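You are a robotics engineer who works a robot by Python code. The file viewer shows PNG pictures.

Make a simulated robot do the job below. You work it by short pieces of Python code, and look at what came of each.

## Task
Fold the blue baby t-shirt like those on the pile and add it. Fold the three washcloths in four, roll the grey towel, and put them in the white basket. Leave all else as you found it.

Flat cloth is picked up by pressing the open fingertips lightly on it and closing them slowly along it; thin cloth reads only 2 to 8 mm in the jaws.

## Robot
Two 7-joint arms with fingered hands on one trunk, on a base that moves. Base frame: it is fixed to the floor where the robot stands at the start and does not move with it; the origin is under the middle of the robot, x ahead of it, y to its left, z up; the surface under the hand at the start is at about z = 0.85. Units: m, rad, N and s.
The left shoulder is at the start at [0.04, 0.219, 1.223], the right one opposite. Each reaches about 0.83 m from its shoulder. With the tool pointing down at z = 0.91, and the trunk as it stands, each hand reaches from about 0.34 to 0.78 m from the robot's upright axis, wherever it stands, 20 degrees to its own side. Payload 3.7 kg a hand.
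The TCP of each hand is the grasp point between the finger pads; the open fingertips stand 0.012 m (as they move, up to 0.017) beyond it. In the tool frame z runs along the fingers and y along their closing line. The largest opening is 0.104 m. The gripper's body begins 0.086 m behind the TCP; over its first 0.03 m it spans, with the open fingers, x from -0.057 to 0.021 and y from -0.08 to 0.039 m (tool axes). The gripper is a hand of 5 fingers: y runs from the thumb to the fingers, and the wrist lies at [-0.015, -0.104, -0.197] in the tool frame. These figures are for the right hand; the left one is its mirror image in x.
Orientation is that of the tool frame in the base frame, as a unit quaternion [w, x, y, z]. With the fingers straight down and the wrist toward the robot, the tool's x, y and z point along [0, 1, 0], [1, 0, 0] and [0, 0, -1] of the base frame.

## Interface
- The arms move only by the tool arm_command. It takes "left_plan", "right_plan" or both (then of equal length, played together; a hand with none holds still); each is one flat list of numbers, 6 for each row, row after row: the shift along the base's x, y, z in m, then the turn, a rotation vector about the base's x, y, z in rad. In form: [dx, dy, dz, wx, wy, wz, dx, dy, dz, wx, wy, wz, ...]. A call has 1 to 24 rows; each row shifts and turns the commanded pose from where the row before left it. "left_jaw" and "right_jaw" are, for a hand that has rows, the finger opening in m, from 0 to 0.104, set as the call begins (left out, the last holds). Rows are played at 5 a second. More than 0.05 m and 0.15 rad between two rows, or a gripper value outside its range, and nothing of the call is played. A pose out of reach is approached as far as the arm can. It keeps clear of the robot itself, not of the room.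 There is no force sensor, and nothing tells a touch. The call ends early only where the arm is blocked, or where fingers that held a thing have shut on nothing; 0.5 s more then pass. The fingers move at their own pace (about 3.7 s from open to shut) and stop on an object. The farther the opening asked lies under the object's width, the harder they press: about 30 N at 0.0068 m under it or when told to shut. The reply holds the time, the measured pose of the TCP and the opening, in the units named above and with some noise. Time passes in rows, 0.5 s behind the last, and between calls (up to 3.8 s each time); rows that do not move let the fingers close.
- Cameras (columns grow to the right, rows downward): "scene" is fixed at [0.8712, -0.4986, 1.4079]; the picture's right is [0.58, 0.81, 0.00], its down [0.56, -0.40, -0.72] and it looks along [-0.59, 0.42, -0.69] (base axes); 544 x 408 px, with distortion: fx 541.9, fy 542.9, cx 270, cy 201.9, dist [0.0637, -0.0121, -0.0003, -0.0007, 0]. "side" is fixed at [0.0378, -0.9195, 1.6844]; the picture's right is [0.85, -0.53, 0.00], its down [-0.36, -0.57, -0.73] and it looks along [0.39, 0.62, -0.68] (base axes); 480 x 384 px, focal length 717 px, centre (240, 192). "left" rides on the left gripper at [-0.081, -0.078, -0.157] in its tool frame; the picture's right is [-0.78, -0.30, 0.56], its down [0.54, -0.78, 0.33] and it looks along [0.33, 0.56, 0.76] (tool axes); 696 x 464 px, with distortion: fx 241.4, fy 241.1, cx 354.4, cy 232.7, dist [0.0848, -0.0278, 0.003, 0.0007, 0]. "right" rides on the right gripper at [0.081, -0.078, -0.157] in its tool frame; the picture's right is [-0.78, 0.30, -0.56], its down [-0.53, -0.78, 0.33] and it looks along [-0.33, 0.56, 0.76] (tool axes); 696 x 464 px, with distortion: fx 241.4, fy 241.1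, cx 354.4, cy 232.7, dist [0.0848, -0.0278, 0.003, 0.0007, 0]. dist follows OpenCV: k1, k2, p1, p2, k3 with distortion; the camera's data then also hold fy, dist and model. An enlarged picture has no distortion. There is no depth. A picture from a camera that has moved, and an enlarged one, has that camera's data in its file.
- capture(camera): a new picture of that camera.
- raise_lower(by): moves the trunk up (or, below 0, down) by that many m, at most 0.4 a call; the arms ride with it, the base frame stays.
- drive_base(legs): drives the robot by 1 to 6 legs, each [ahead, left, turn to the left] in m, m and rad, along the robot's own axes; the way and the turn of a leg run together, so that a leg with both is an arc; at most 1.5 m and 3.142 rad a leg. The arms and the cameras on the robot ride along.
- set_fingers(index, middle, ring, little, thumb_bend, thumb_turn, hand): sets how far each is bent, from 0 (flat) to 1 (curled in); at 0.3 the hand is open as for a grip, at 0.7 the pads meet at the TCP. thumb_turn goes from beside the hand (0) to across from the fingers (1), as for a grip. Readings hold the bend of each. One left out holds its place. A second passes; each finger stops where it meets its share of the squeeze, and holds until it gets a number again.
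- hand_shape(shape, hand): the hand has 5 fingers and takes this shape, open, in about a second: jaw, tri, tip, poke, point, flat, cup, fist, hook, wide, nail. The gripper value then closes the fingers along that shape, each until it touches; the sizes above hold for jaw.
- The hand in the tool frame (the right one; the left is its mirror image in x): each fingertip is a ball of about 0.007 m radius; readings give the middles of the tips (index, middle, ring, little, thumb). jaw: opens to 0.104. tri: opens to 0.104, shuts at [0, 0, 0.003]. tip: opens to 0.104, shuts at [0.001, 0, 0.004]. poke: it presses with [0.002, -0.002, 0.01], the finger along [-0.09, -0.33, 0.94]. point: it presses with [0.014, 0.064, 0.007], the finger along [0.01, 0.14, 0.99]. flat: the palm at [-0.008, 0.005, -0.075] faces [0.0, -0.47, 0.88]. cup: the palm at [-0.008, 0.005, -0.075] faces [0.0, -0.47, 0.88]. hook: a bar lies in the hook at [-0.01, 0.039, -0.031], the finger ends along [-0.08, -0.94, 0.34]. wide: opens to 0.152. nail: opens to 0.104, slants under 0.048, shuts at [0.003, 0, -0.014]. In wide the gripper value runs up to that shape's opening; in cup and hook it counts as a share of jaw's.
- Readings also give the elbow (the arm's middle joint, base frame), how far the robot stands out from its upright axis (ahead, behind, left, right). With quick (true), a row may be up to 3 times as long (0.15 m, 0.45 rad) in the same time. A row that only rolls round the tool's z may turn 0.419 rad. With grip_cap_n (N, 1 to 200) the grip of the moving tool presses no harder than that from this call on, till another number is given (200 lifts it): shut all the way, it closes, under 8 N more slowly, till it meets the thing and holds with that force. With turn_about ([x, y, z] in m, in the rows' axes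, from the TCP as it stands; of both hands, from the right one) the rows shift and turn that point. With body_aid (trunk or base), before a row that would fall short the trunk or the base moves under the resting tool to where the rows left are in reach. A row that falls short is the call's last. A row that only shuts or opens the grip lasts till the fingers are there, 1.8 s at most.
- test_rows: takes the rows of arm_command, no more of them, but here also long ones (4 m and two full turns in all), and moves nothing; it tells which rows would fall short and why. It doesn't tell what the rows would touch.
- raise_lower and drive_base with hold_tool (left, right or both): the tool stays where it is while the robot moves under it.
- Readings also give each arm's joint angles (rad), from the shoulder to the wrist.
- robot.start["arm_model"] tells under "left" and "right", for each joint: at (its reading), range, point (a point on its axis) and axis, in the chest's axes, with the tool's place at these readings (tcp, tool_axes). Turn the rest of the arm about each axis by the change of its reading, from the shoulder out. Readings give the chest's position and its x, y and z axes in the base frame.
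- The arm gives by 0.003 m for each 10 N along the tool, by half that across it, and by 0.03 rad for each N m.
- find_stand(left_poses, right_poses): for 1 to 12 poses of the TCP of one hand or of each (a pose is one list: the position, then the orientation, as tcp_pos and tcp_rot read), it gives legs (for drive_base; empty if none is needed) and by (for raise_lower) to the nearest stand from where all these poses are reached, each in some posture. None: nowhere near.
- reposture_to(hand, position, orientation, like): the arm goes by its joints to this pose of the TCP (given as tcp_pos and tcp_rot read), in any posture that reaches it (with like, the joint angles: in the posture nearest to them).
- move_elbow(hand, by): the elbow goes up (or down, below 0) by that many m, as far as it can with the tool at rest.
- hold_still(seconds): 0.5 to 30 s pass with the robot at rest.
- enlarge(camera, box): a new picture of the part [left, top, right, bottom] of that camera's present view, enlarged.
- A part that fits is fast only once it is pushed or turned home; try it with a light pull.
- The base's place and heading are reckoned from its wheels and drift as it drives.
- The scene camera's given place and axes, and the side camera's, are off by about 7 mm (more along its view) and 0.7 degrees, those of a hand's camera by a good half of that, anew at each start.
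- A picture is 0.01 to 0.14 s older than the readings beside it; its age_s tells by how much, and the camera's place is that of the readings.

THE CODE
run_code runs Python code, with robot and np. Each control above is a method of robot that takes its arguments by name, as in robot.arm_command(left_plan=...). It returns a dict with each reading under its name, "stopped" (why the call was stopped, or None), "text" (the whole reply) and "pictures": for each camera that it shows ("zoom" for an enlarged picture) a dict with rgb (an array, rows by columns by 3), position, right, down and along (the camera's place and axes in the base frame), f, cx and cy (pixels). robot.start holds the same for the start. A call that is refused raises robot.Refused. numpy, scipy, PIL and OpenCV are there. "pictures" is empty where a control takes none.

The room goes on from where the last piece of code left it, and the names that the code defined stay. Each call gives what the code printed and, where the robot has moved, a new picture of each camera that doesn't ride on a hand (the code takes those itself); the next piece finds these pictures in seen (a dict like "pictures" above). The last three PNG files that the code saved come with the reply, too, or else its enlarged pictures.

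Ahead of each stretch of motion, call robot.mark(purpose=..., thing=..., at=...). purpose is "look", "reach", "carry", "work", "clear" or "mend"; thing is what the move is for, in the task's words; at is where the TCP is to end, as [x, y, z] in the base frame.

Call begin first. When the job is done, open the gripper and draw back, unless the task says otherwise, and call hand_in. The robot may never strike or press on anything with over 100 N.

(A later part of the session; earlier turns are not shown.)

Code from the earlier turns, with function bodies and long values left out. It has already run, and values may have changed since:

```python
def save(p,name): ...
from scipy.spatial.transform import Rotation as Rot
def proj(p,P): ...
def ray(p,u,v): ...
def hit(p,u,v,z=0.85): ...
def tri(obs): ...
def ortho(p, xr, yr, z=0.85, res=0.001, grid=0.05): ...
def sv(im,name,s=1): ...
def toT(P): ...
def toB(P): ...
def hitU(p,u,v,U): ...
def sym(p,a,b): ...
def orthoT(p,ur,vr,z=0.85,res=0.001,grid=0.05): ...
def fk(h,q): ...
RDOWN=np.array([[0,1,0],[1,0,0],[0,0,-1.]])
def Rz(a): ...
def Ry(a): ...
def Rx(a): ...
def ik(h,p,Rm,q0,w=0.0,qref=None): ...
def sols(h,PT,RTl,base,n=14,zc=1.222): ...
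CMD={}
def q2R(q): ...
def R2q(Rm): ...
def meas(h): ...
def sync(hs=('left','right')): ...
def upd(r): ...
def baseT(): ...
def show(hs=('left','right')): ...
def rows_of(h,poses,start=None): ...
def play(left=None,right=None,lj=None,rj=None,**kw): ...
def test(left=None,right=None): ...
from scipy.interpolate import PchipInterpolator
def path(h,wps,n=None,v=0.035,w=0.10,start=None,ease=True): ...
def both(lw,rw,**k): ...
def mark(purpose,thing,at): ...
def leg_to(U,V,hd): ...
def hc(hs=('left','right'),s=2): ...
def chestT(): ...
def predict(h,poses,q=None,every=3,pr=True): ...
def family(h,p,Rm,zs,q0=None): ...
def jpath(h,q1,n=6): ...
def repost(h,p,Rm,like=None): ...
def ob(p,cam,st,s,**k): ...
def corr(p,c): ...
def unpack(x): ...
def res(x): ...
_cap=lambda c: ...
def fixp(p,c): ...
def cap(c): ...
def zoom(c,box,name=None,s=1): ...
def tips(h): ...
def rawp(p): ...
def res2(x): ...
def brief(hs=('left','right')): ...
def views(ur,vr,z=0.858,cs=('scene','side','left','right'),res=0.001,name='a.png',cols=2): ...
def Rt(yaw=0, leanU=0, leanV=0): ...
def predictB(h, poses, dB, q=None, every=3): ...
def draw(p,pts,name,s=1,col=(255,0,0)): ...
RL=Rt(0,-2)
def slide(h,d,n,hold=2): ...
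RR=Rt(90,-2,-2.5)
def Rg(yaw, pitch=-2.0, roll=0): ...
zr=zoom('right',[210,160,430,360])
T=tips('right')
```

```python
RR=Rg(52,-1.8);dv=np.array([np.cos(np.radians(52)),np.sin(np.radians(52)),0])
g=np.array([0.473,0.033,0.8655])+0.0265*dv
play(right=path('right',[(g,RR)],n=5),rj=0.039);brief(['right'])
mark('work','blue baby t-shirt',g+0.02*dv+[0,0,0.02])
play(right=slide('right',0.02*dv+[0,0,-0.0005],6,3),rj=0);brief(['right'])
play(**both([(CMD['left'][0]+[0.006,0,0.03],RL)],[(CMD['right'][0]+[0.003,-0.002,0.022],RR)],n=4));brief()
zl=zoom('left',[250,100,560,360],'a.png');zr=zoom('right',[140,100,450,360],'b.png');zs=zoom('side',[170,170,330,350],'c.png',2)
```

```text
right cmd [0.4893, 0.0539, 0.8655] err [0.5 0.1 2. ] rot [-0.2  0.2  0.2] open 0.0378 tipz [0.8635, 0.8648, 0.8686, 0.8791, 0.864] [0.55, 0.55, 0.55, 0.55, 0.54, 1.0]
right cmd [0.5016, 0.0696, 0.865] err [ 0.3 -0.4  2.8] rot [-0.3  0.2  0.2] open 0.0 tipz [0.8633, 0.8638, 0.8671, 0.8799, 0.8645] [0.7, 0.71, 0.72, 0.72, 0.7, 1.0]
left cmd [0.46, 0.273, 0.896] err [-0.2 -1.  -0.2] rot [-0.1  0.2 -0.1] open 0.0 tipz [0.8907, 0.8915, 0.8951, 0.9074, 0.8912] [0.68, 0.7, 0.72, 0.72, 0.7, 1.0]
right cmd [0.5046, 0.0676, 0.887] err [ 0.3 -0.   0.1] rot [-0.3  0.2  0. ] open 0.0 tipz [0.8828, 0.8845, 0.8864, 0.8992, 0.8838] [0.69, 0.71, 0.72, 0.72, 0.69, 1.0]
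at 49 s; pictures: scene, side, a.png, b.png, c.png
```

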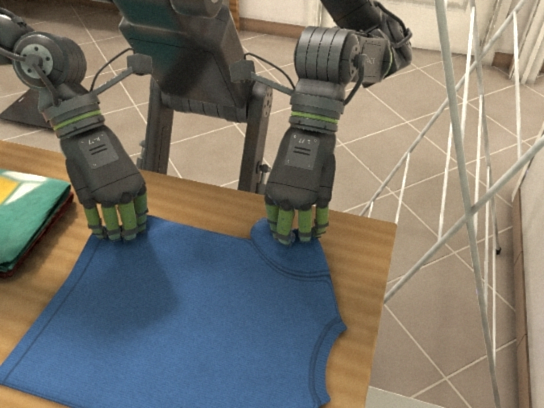

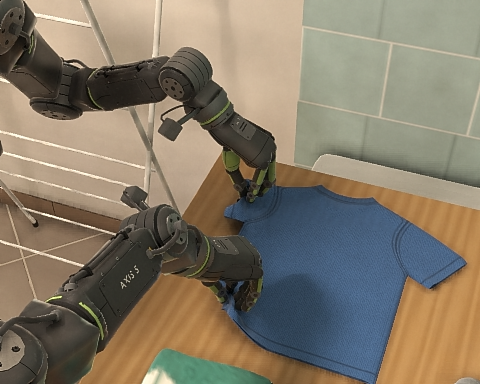

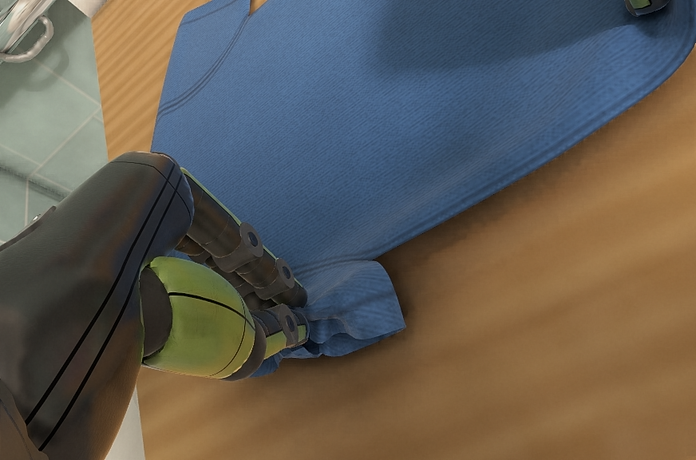

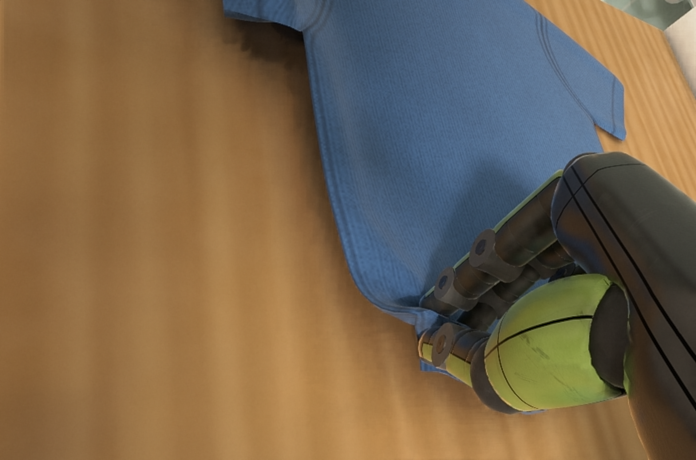

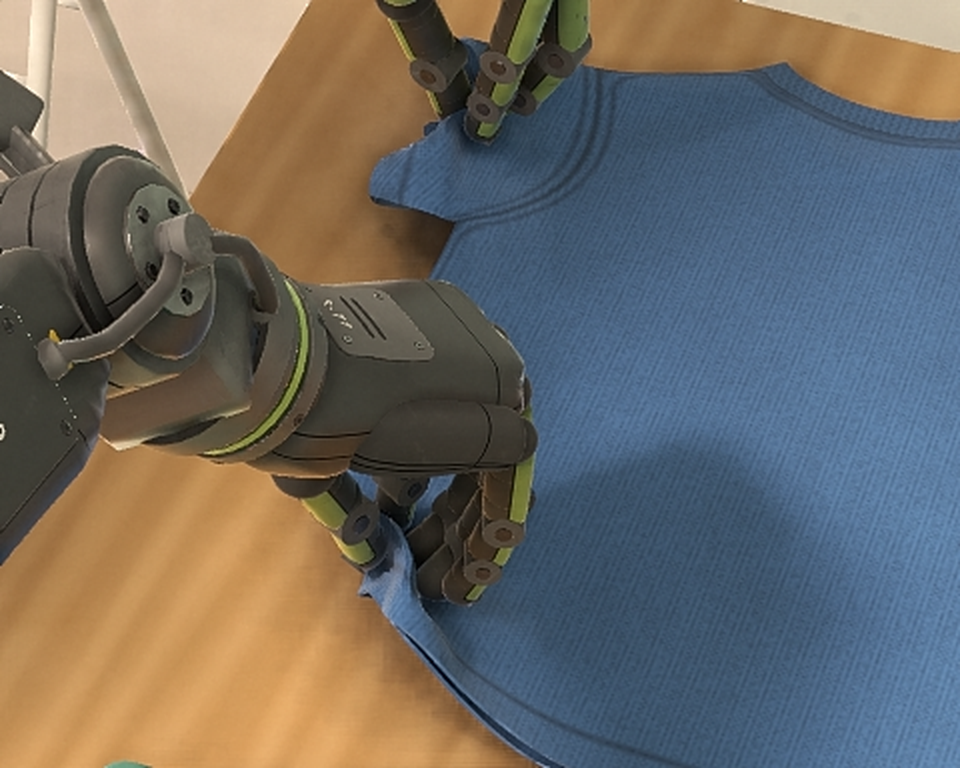

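```python
lw=[([0.50,0.276,0.945],Rg(0,3)),([0.575,0.277,0.968],Rg(0,12)),([0.605,0.276,0.935],Rg(0,20))]
rw=[([0.53,0.063,0.915],Rg(36,0)),([0.572,0.060,0.926],Rg(16,5)),([0.572,0.061,0.908],Rg(0,10))]
def tpath(h,wps,n,ts=None,start=None):
    W=[start or CMD[h]]+[(np.array(p,float),Rm) for p,Rm in wps];R0=W[0][1]
    A=np.array([np.r_[p,Rot.from_matrix(Rm@R0.T).as_rotvec()] for p,Rm in W])
    s=np.linspace(0,1,len(W)) if ts is None else np.r_[0,ts]/ts[-1]
    t=np.linspace(0,1,n+1)[1:];t=0.6*t+0.4*(0.5-0.5*np.cos(np.pi*t))
    return [(f[:3],Rot.from_rotvec(f[3:]).as_matrix()@R0) for f in PchipInterpolator(s,A)(t)]
B=dict(left=tpath('left',lw,15),right=tpath('right',rw,15))
predict('left',B['left']);predict('right',B['right']);t=test(**B);print(t)
mark('work','blue baby t-shirt',[0.597,0.276,0.88])
if t.startswith('every'): play(**B)
show()
zl=zoom('left',[250,60,600,360],'a.png');zr=zoom('right',[100,60,450,360],'b.png');zs=zoom('scene',[60,150,380,390],'c.png',2)
```

```text
0 [0.463 0.274 0.904] elb [0.093 0.331 0.97 ] q [-0.19  0.63  0.29  2.25  0.63 -1.41  0.19] e 0.0000
3 [0.484 0.275 0.933] elb [0.138 0.347 0.981] q [-0.02  0.7   0.23  2.2   0.69 -1.55  0.24] e 0.0000
6 [0.528 0.277 0.957] elb [0.209 0.35  0.999] q [ 0.29  0.72  0.06  2.02  0.72 -1.69  0.25] e 0.0000
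9 [0.579 0.277 0.968] elb [0.278 0.334 1.024] q [ 0.59  0.67 -0.12  1.72  0.69 -1.78  0.19] e 0.0000
12 [0.6   0.276 0.951] elb [0.303 0.321 1.033] q [ 0.69  0.62 -0.2   1.54  0.66 -1.78  0.15] e 0.0000
14 [0.605 0.276 0.935] elb [0.309 0.316 1.033] q [ 0.71  0.6  -0.23  1.47  0.65 -1.76  0.13] e 0.0000
0 [0.507 0.067 0.892] elb [ 0.437 -0.308  1.172] q [ 1.42  0.09 -1.86  1.65  0.8  -0.84  1.03] e 0.0000
3 [0.52  0.064 0.908] elb [ 0.438 -0.302  1.179] q [ 1.45  0.07 -1.82  1.64  0.81 -0.96  1.14] e 0.0000
6 [0.548 0.062 0.921] elb [ 0.439 -0.284  1.185] q [ 1.46  0.02 -1.78  1.53  0.87 -1.09  1.25] e 0.0000
9 [0.572 0.06  0.926] elb [ 0.437 -0.258  1.187] q [ 1.46 -0.06 -1.74  1.36  0.95 -1.22  1.34] e 0.0000
12 [0.572 0.06  0.916] elb [ 0.433 -0.241  1.18 ] q [ 1.44 -0.12 -1.73  1.27  0.99 -1.3   1.45] e 0.0000
14 [0.572 0.061 0.908] elb [ 0.431 -0.233  1.174] q [ 1.42 -0.14 -1.73  1.22  1.   -1.33  1.49] e 0.0000
every row is in reach
left p [0.6056, 0.2752, 0.9348] err [ 0.6 -0.8 -0.2] rot [ 0.1 19.9  0.2] open 0.0 elbow [0.306 0.316 1.037] q [0.705, 0.623, -0.244, 1.48, 0.672, -1.754, 0.145] bend [0.68, 0.7, 0.72, 0.72, 0.7, 1.0]
right p [0.5723, 0.0613, 0.9082] err [0.3 0.3 0.2] rot [-0.2  9.8 -0.2] open 0.0 elbow [ 0.426 -0.239  1.152] q [1.344, -0.141, -1.614, 1.227, 0.887, -1.41, 1.443] bend [0.69, 0.71, 0.72, 0.72, 0.69, 1.0]
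t 52.1 base [ 0.079 -0.085  0.074] chest z 1.2219
at 52 s; pictures: scene, side, a.png, b.png, c.png
```

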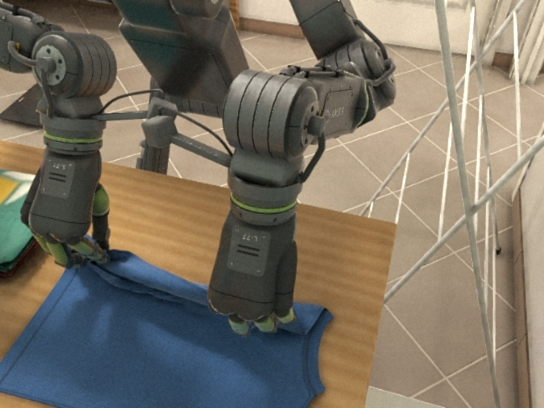

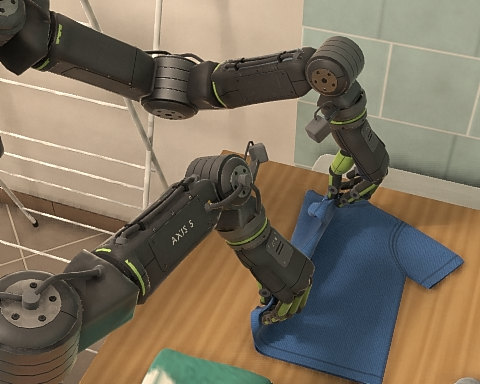

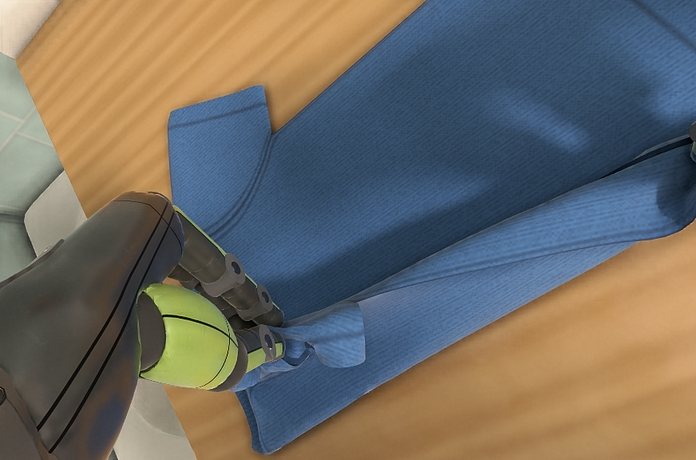

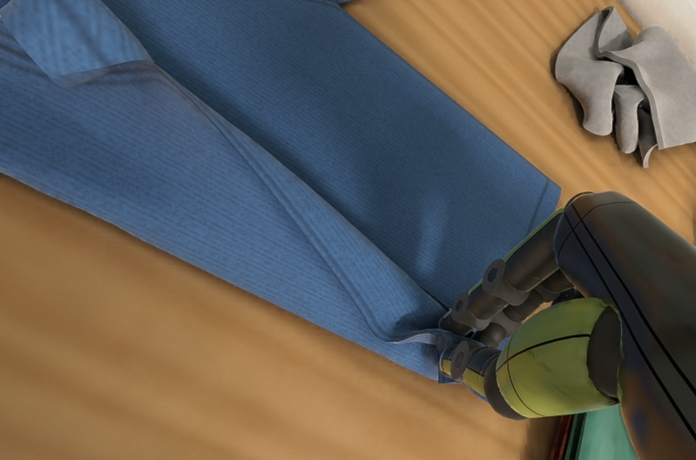

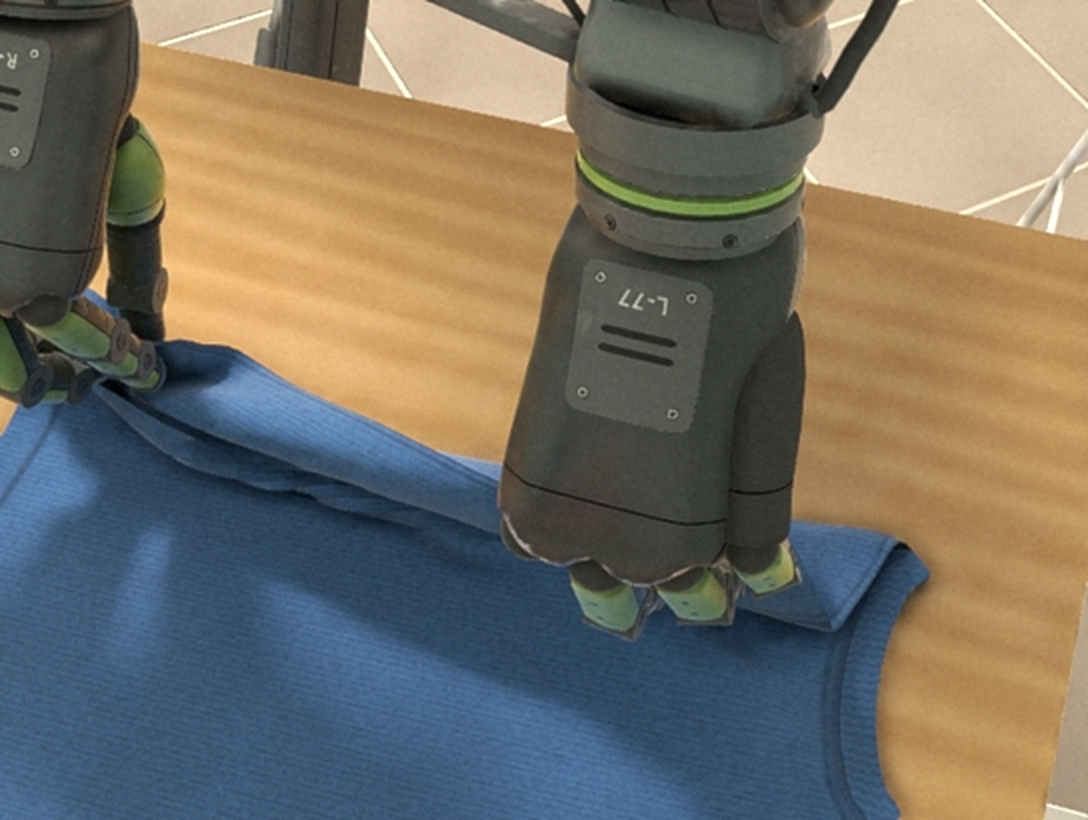

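```python
V3=views((0.44,0.84),(-0.03,0.41),res=0.0007)
```

```text
at 52 s; pictures: a.png
```

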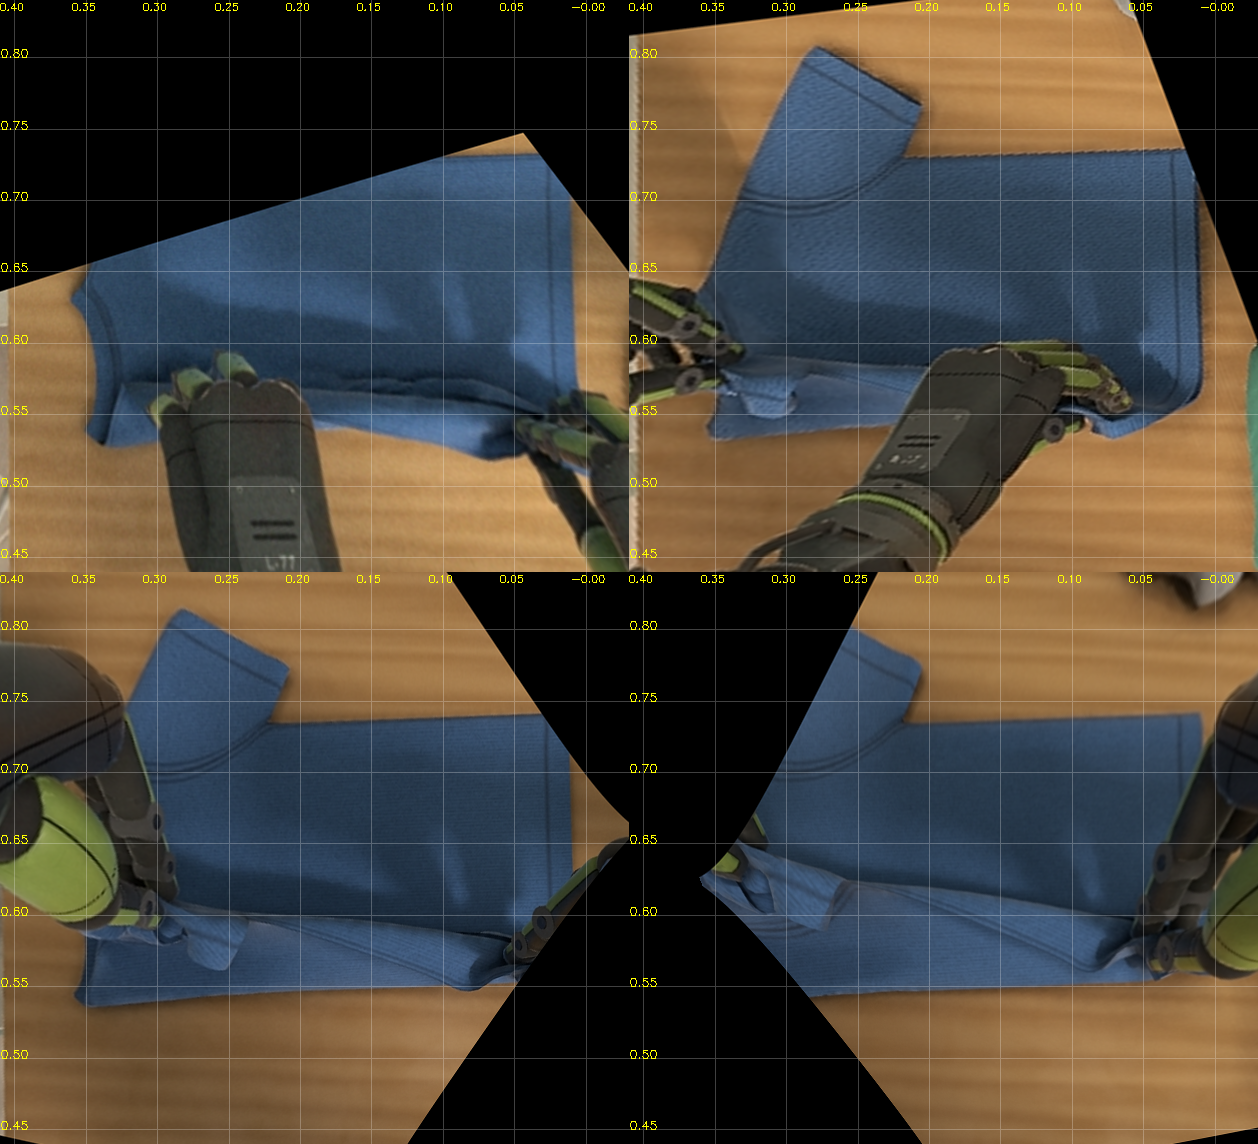

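```python
B=dict(left=tpath('left',[([0.599,0.276,0.879],Rg(0,28))],8),right=tpath('right',[([0.559,0.060,0.878],Rg(-8,15))],8))
t=test(**B);print(t)
if t.startswith('every'): play(**B)
brief()
V3=views((0.46,0.80),(-0.03,0.41),res=0.0007,z=0.862)
zl=zoom('left',[250,60,600,360],'b.png');zr=zoom('right',[100,60,450,360],'c.png')
```

```text
every row is in reach
left cmd [0.599, 0.276, 0.879] err [ 0.7 -0.3 -0.2] rot [0.1 0.2 0.2] open 0.0 tipz [0.8719, 0.8729, 0.8789, 0.8883, 0.8787] [0.68, 0.7, 0.72, 0.72, 0.7, 1.0]
right cmd [0.559, 0.06, 0.878] err [0.5 0.5 0.4] rot [ 0.1  0.1 -0.1] open 0.0 tipz [0.8731, 0.8734, 0.8777, 0.8899, 0.8779] [0.69, 0.71, 0.72, 0.72, 0.69, 1.0]
at 56 s; pictures: scene, side, a.png, b.png, c.png
```

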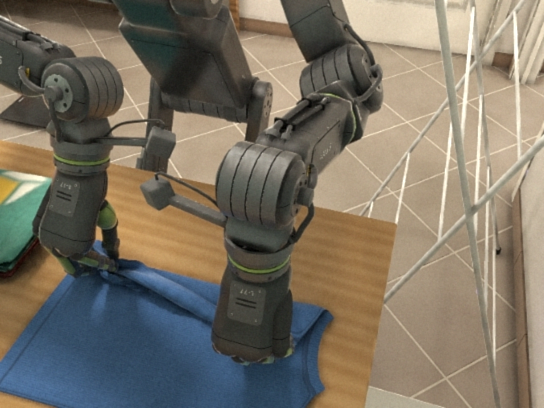

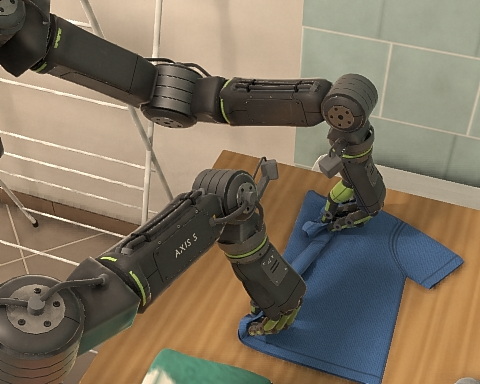

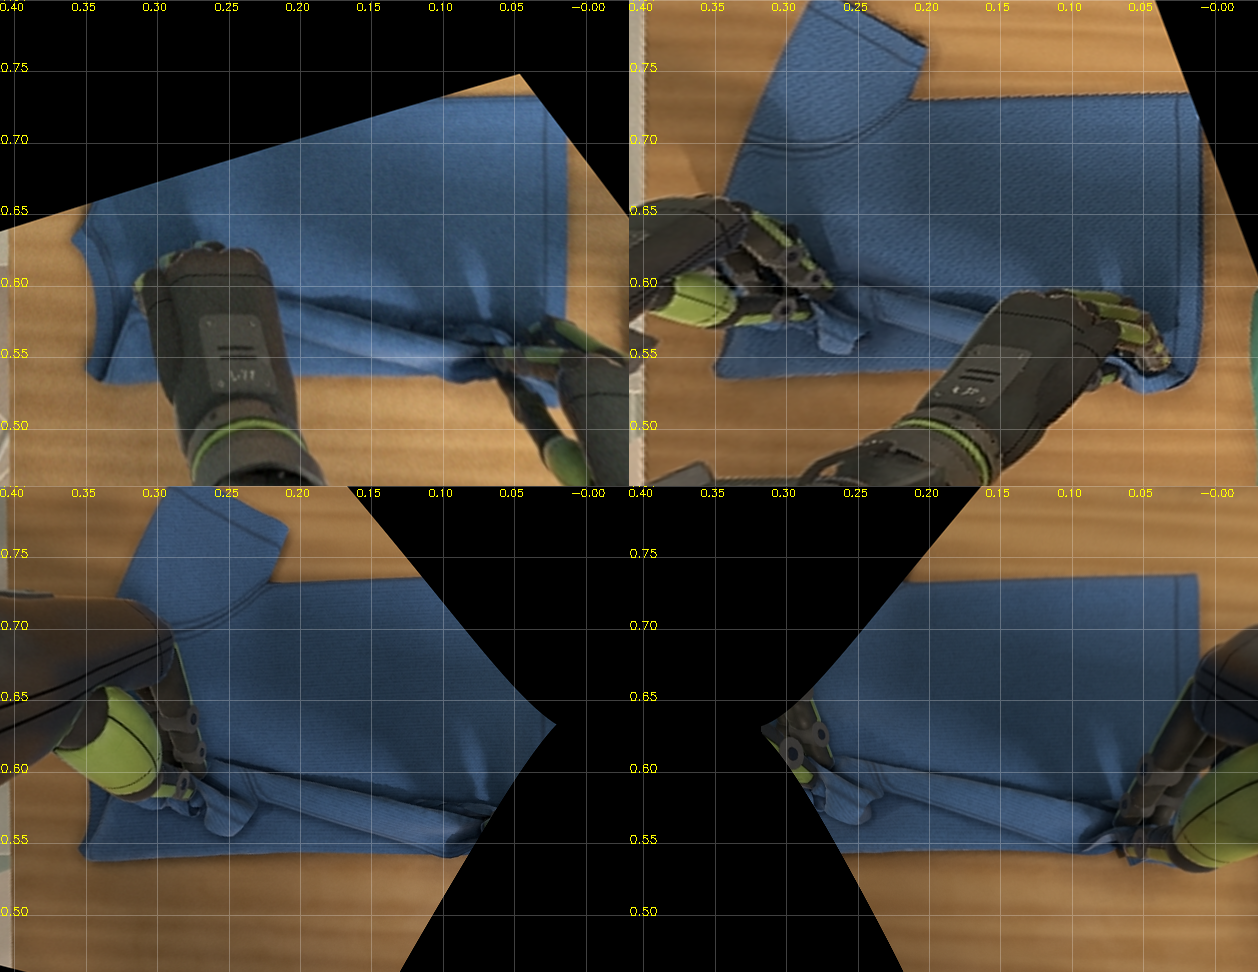

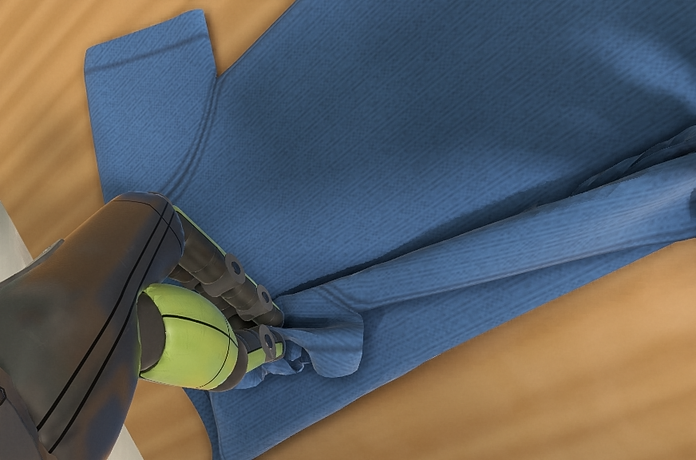

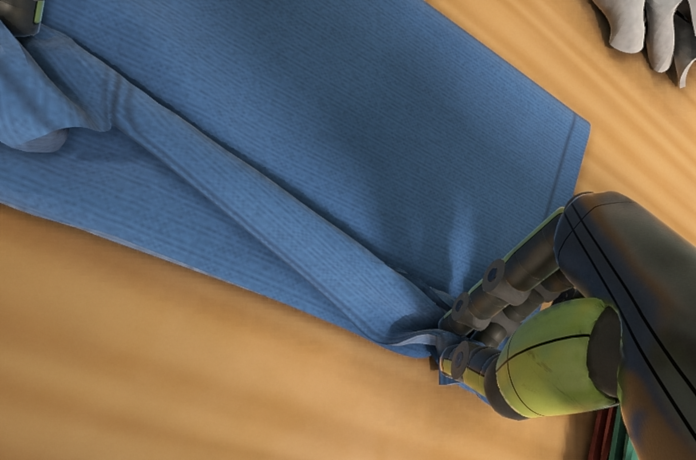

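```python
zoom('scene',[230,270,370,408],'a.png',2);zoom('side',[280,170,380,260],'b.png',2);zoom('side',[220,280,320,370],'c.png',2)
```

```text
at 56 s; pictures: a.png, b.png, c.png
```

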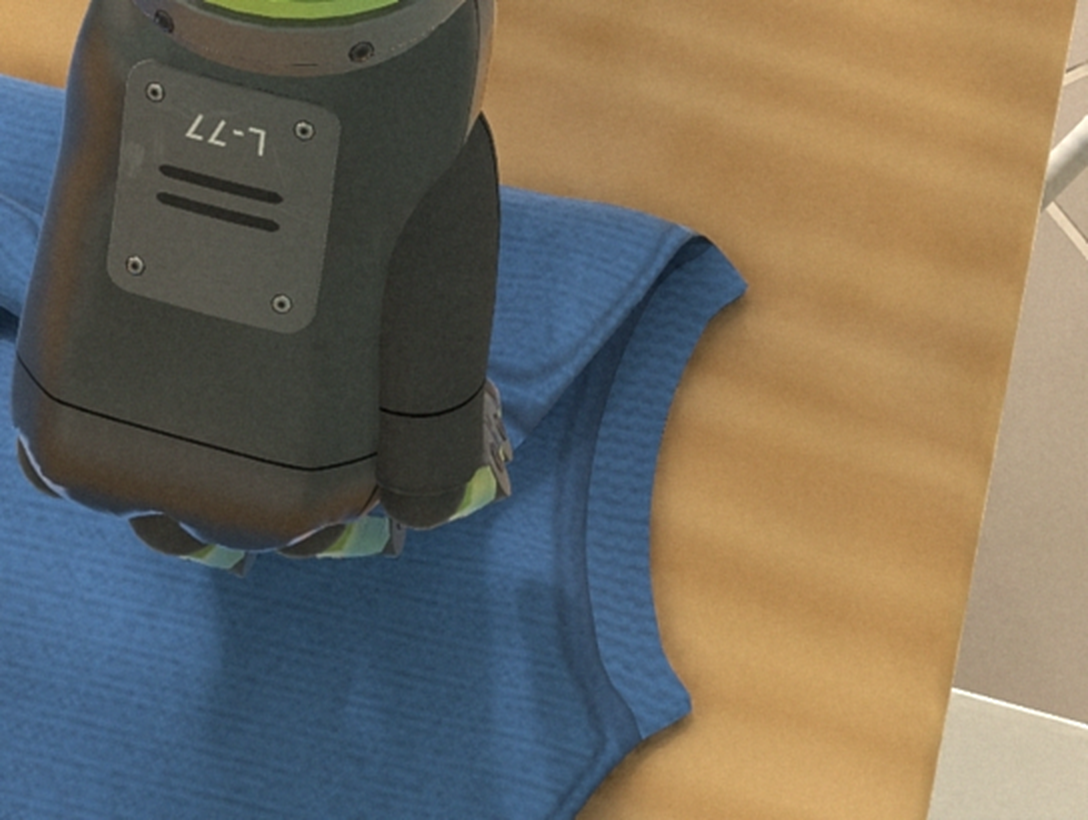

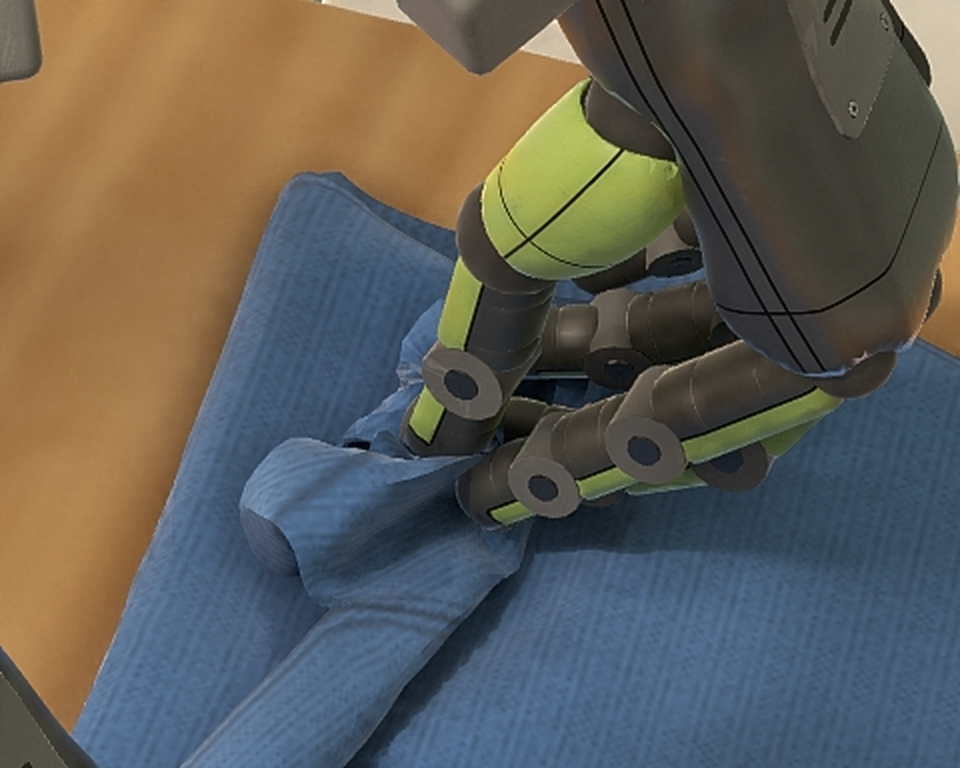

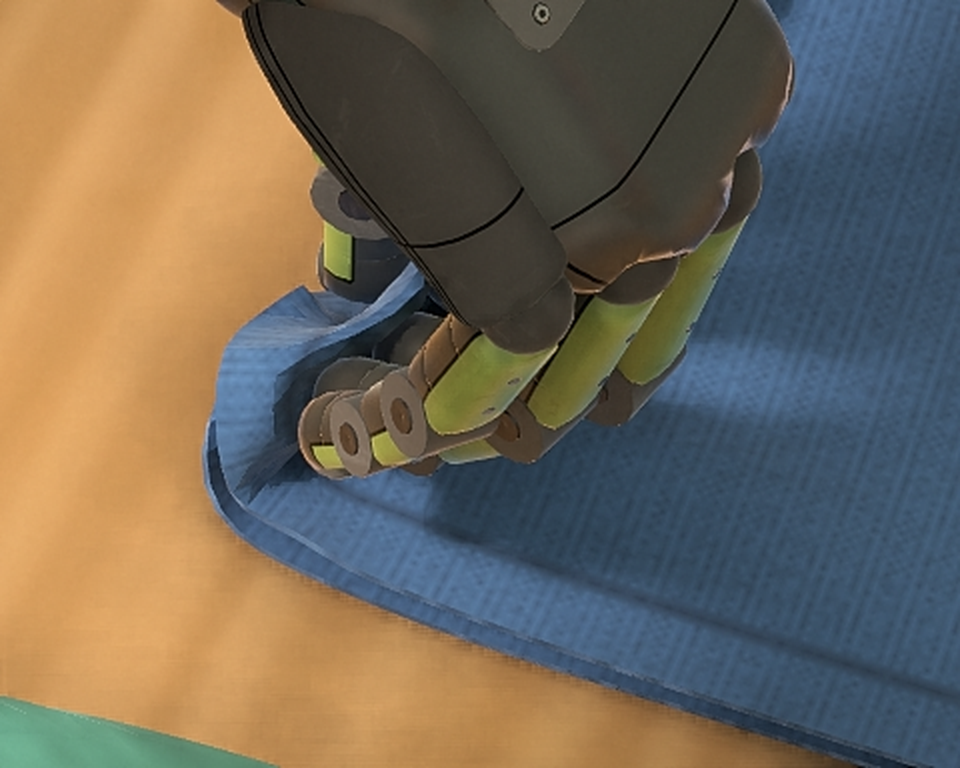

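```python
play(left=tpath('left',[([0.586,0.277,0.884],Rg(0,28)),([0.571,0.277,0.880],Rg(0,28))],6));brief(['left'])
V3=views((0.46,0.80),(-0.03,0.41),res=0.0007,z=0.862,cs=('scene','left'))
zoom('scene',[230,270,370,408],'b.png',1.5);zl=zoom('left',[250,60,600,360],'c.png')
```

```text
left cmd [0.571, 0.277, 0.88] err [ 0.5 -0.3 -0.4] rot [0.2 0.1 0.2] open 0.0 tipz [0.8727, 0.8737, 0.8798, 0.8892, 0.8795] [0.68, 0.7, 0.72, 0.72, 0.7, 1.0]
at 59 s; pictures: scene, side, a.png, b.png, c.png
```

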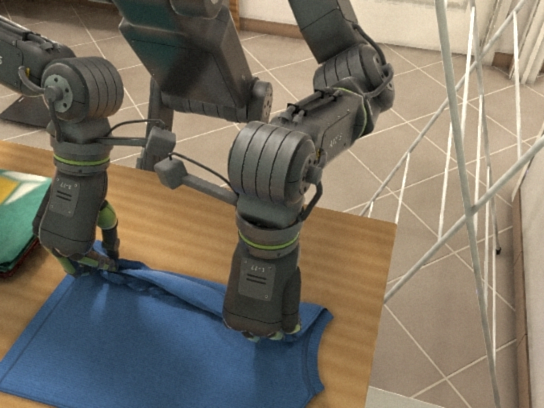

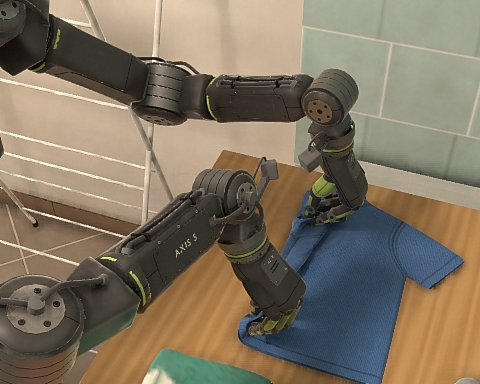

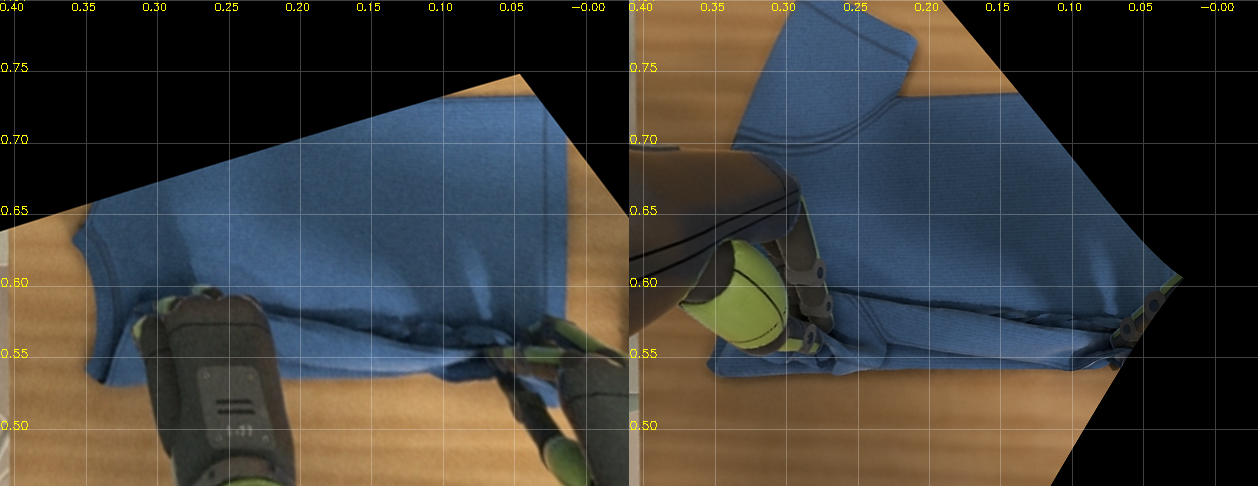

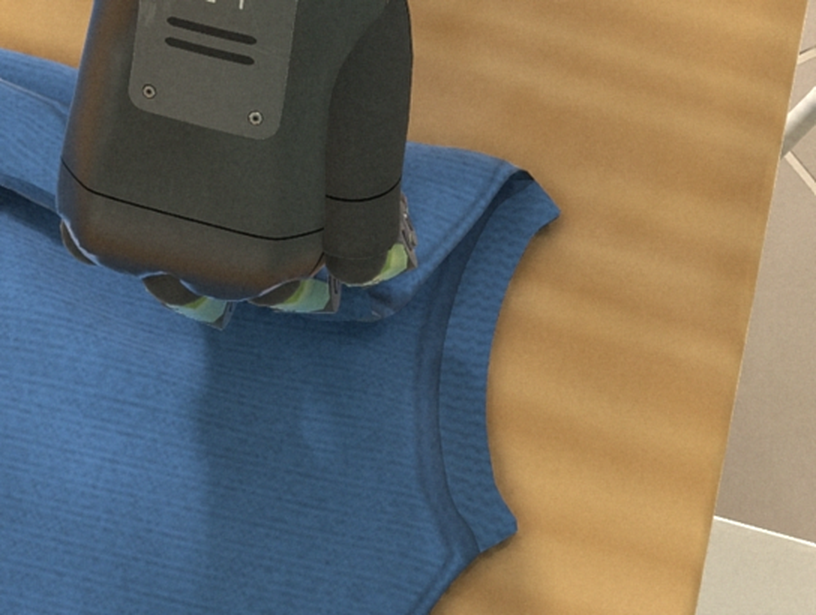

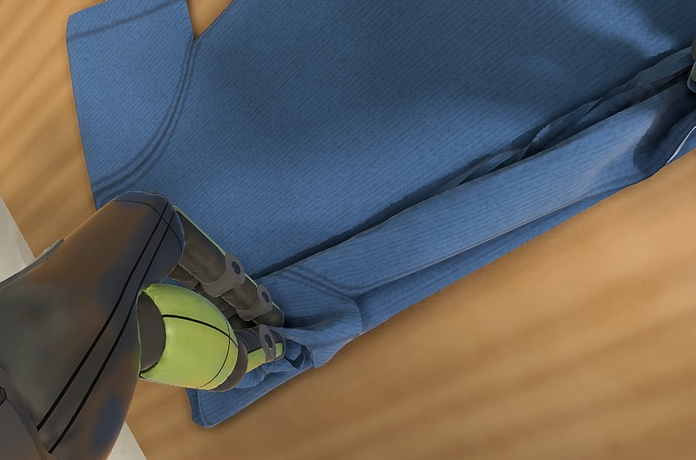

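```python
mark('mend','blue baby t-shirt',[0.512,0.27,0.945])
lw=[([0.572,0.273,0.925],Rg(0,20)),([0.545,0.271,0.953],Rg(0,12)),([0.510,0.271,0.946],Rg(0,5))]
rw=[([0.555,0.062,0.893],Rg(0,10)),([0.540,0.064,0.903],Rg(8,6)),([0.524,0.064,0.898],Rg(12,3))]
B=dict(left=tpath('left',lw,10),right=tpath('right',rw,10));play(**B);brief()
V3=views((0.46,0.80),(-0.03,0.41),res=0.0007,z=0.858)
zoom('scene',[60,180,380,408],'b.png',1.5);zr=zoom('right',[100,60,450,400],'c.png')
```

```text
left cmd [0.51, 0.271, 0.946] err [ 0.5 -0.3  0.8] rot [-0.1  0.  -0.1] open 0.0 tipz [0.9411, 0.942, 0.9463, 0.9581, 0.9431] [0.68, 0.7, 0.72, 0.72, 0.7, 1.0]
right cmd [0.524, 0.064, 0.898] err [ 0.7 -0.2  0.2] rot [-0.3  0.1 -0.3] open 0.0 tipz [0.8928, 0.8935, 0.8977, 0.9105, 0.8955] [0.69, 0.71, 0.72, 0.72, 0.7, 1.0]
at 62 s; pictures: scene, side, a.png, b.png, c.png
```

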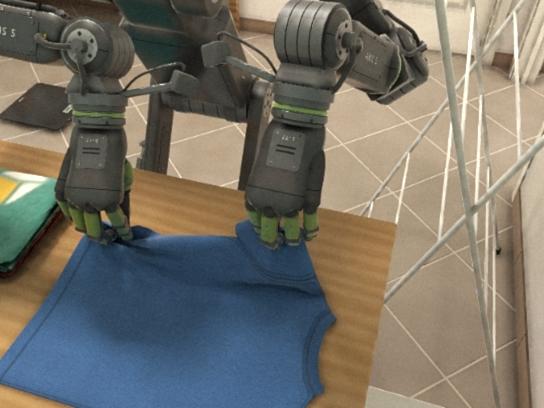

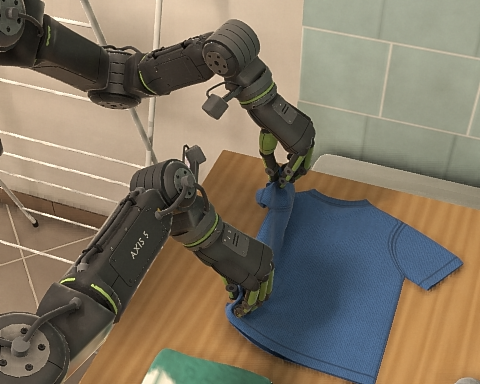

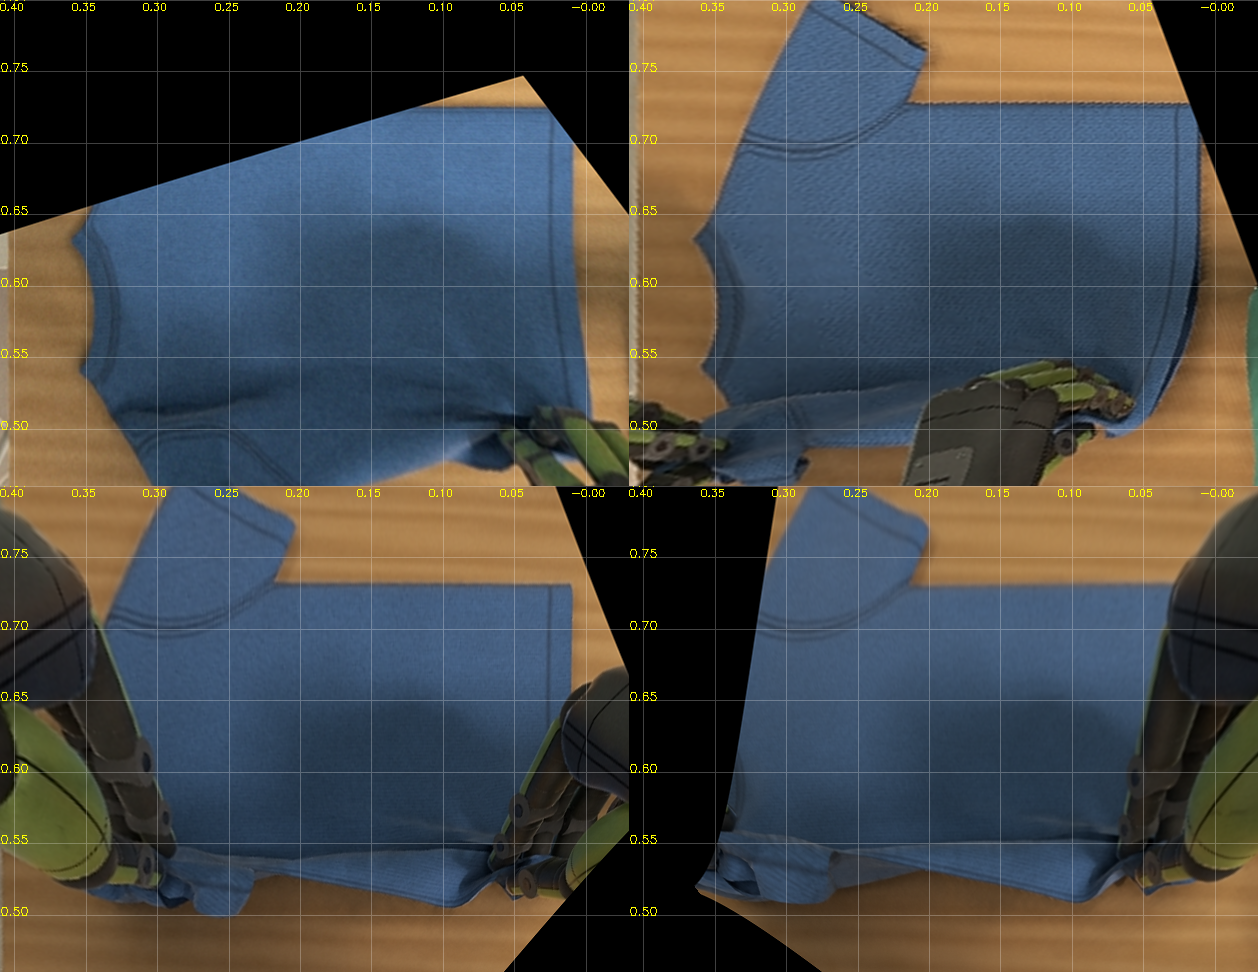

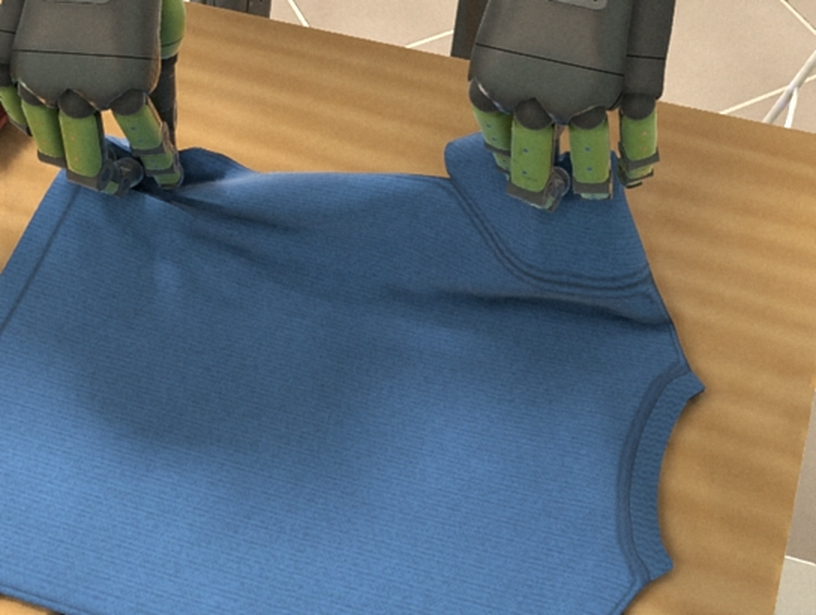

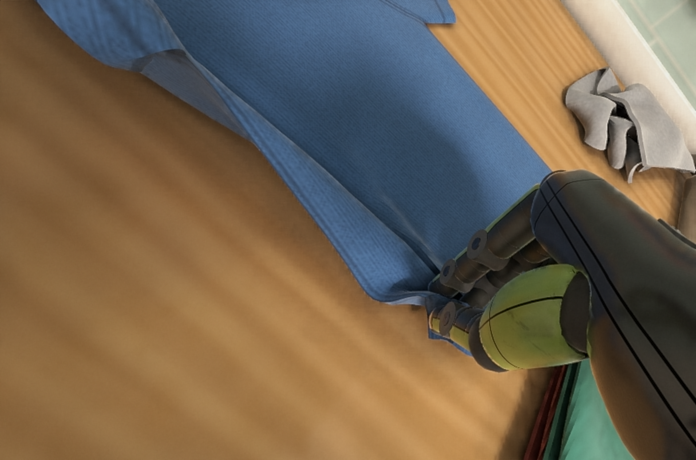

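```python
mark('work','blue baby t-shirt',[0.588,0.276,0.88])
lw=[([0.555,0.273,0.928],Rg(0,14)),([0.588,0.277,0.881],Rg(0,26))]
rw=[([0.537,0.062,0.887],Rg(8,8)),([0.545,0.060,0.877],Rg(4,13))]
B=dict(left=tpath('left',lw,9),right=tpath('right',rw,9));play(**B);brief()
V3=views((0.46,0.80),(-0.03,0.41),res=0.0007,z=0.862)
zl=zoom('left',[250,60,600,400],'b.png');zr=zoom('right',[100,60,450,400],'c.png')
```

```text
left cmd [0.588, 0.277, 0.881] err [ 0.3 -0.7  0.2] rot [ 0.  -0.1  0.1] open 0.0 tipz [0.8744, 0.8753, 0.8812, 0.8909, 0.8807] [0.68, 0.7, 0.72, 0.72, 0.7, 1.0]
right cmd [0.545, 0.06, 0.877] err [ 0.2 -0.2  0.5] rot [-0.2 -0.1  0.2] open 0.0 tipz [0.8732, 0.871, 0.877, 0.8893, 0.8756] [0.69, 0.7, 0.72, 0.72, 0.7, 1.0]
at 64 s; pictures: scene, side, a.png, b.png, c.png
```

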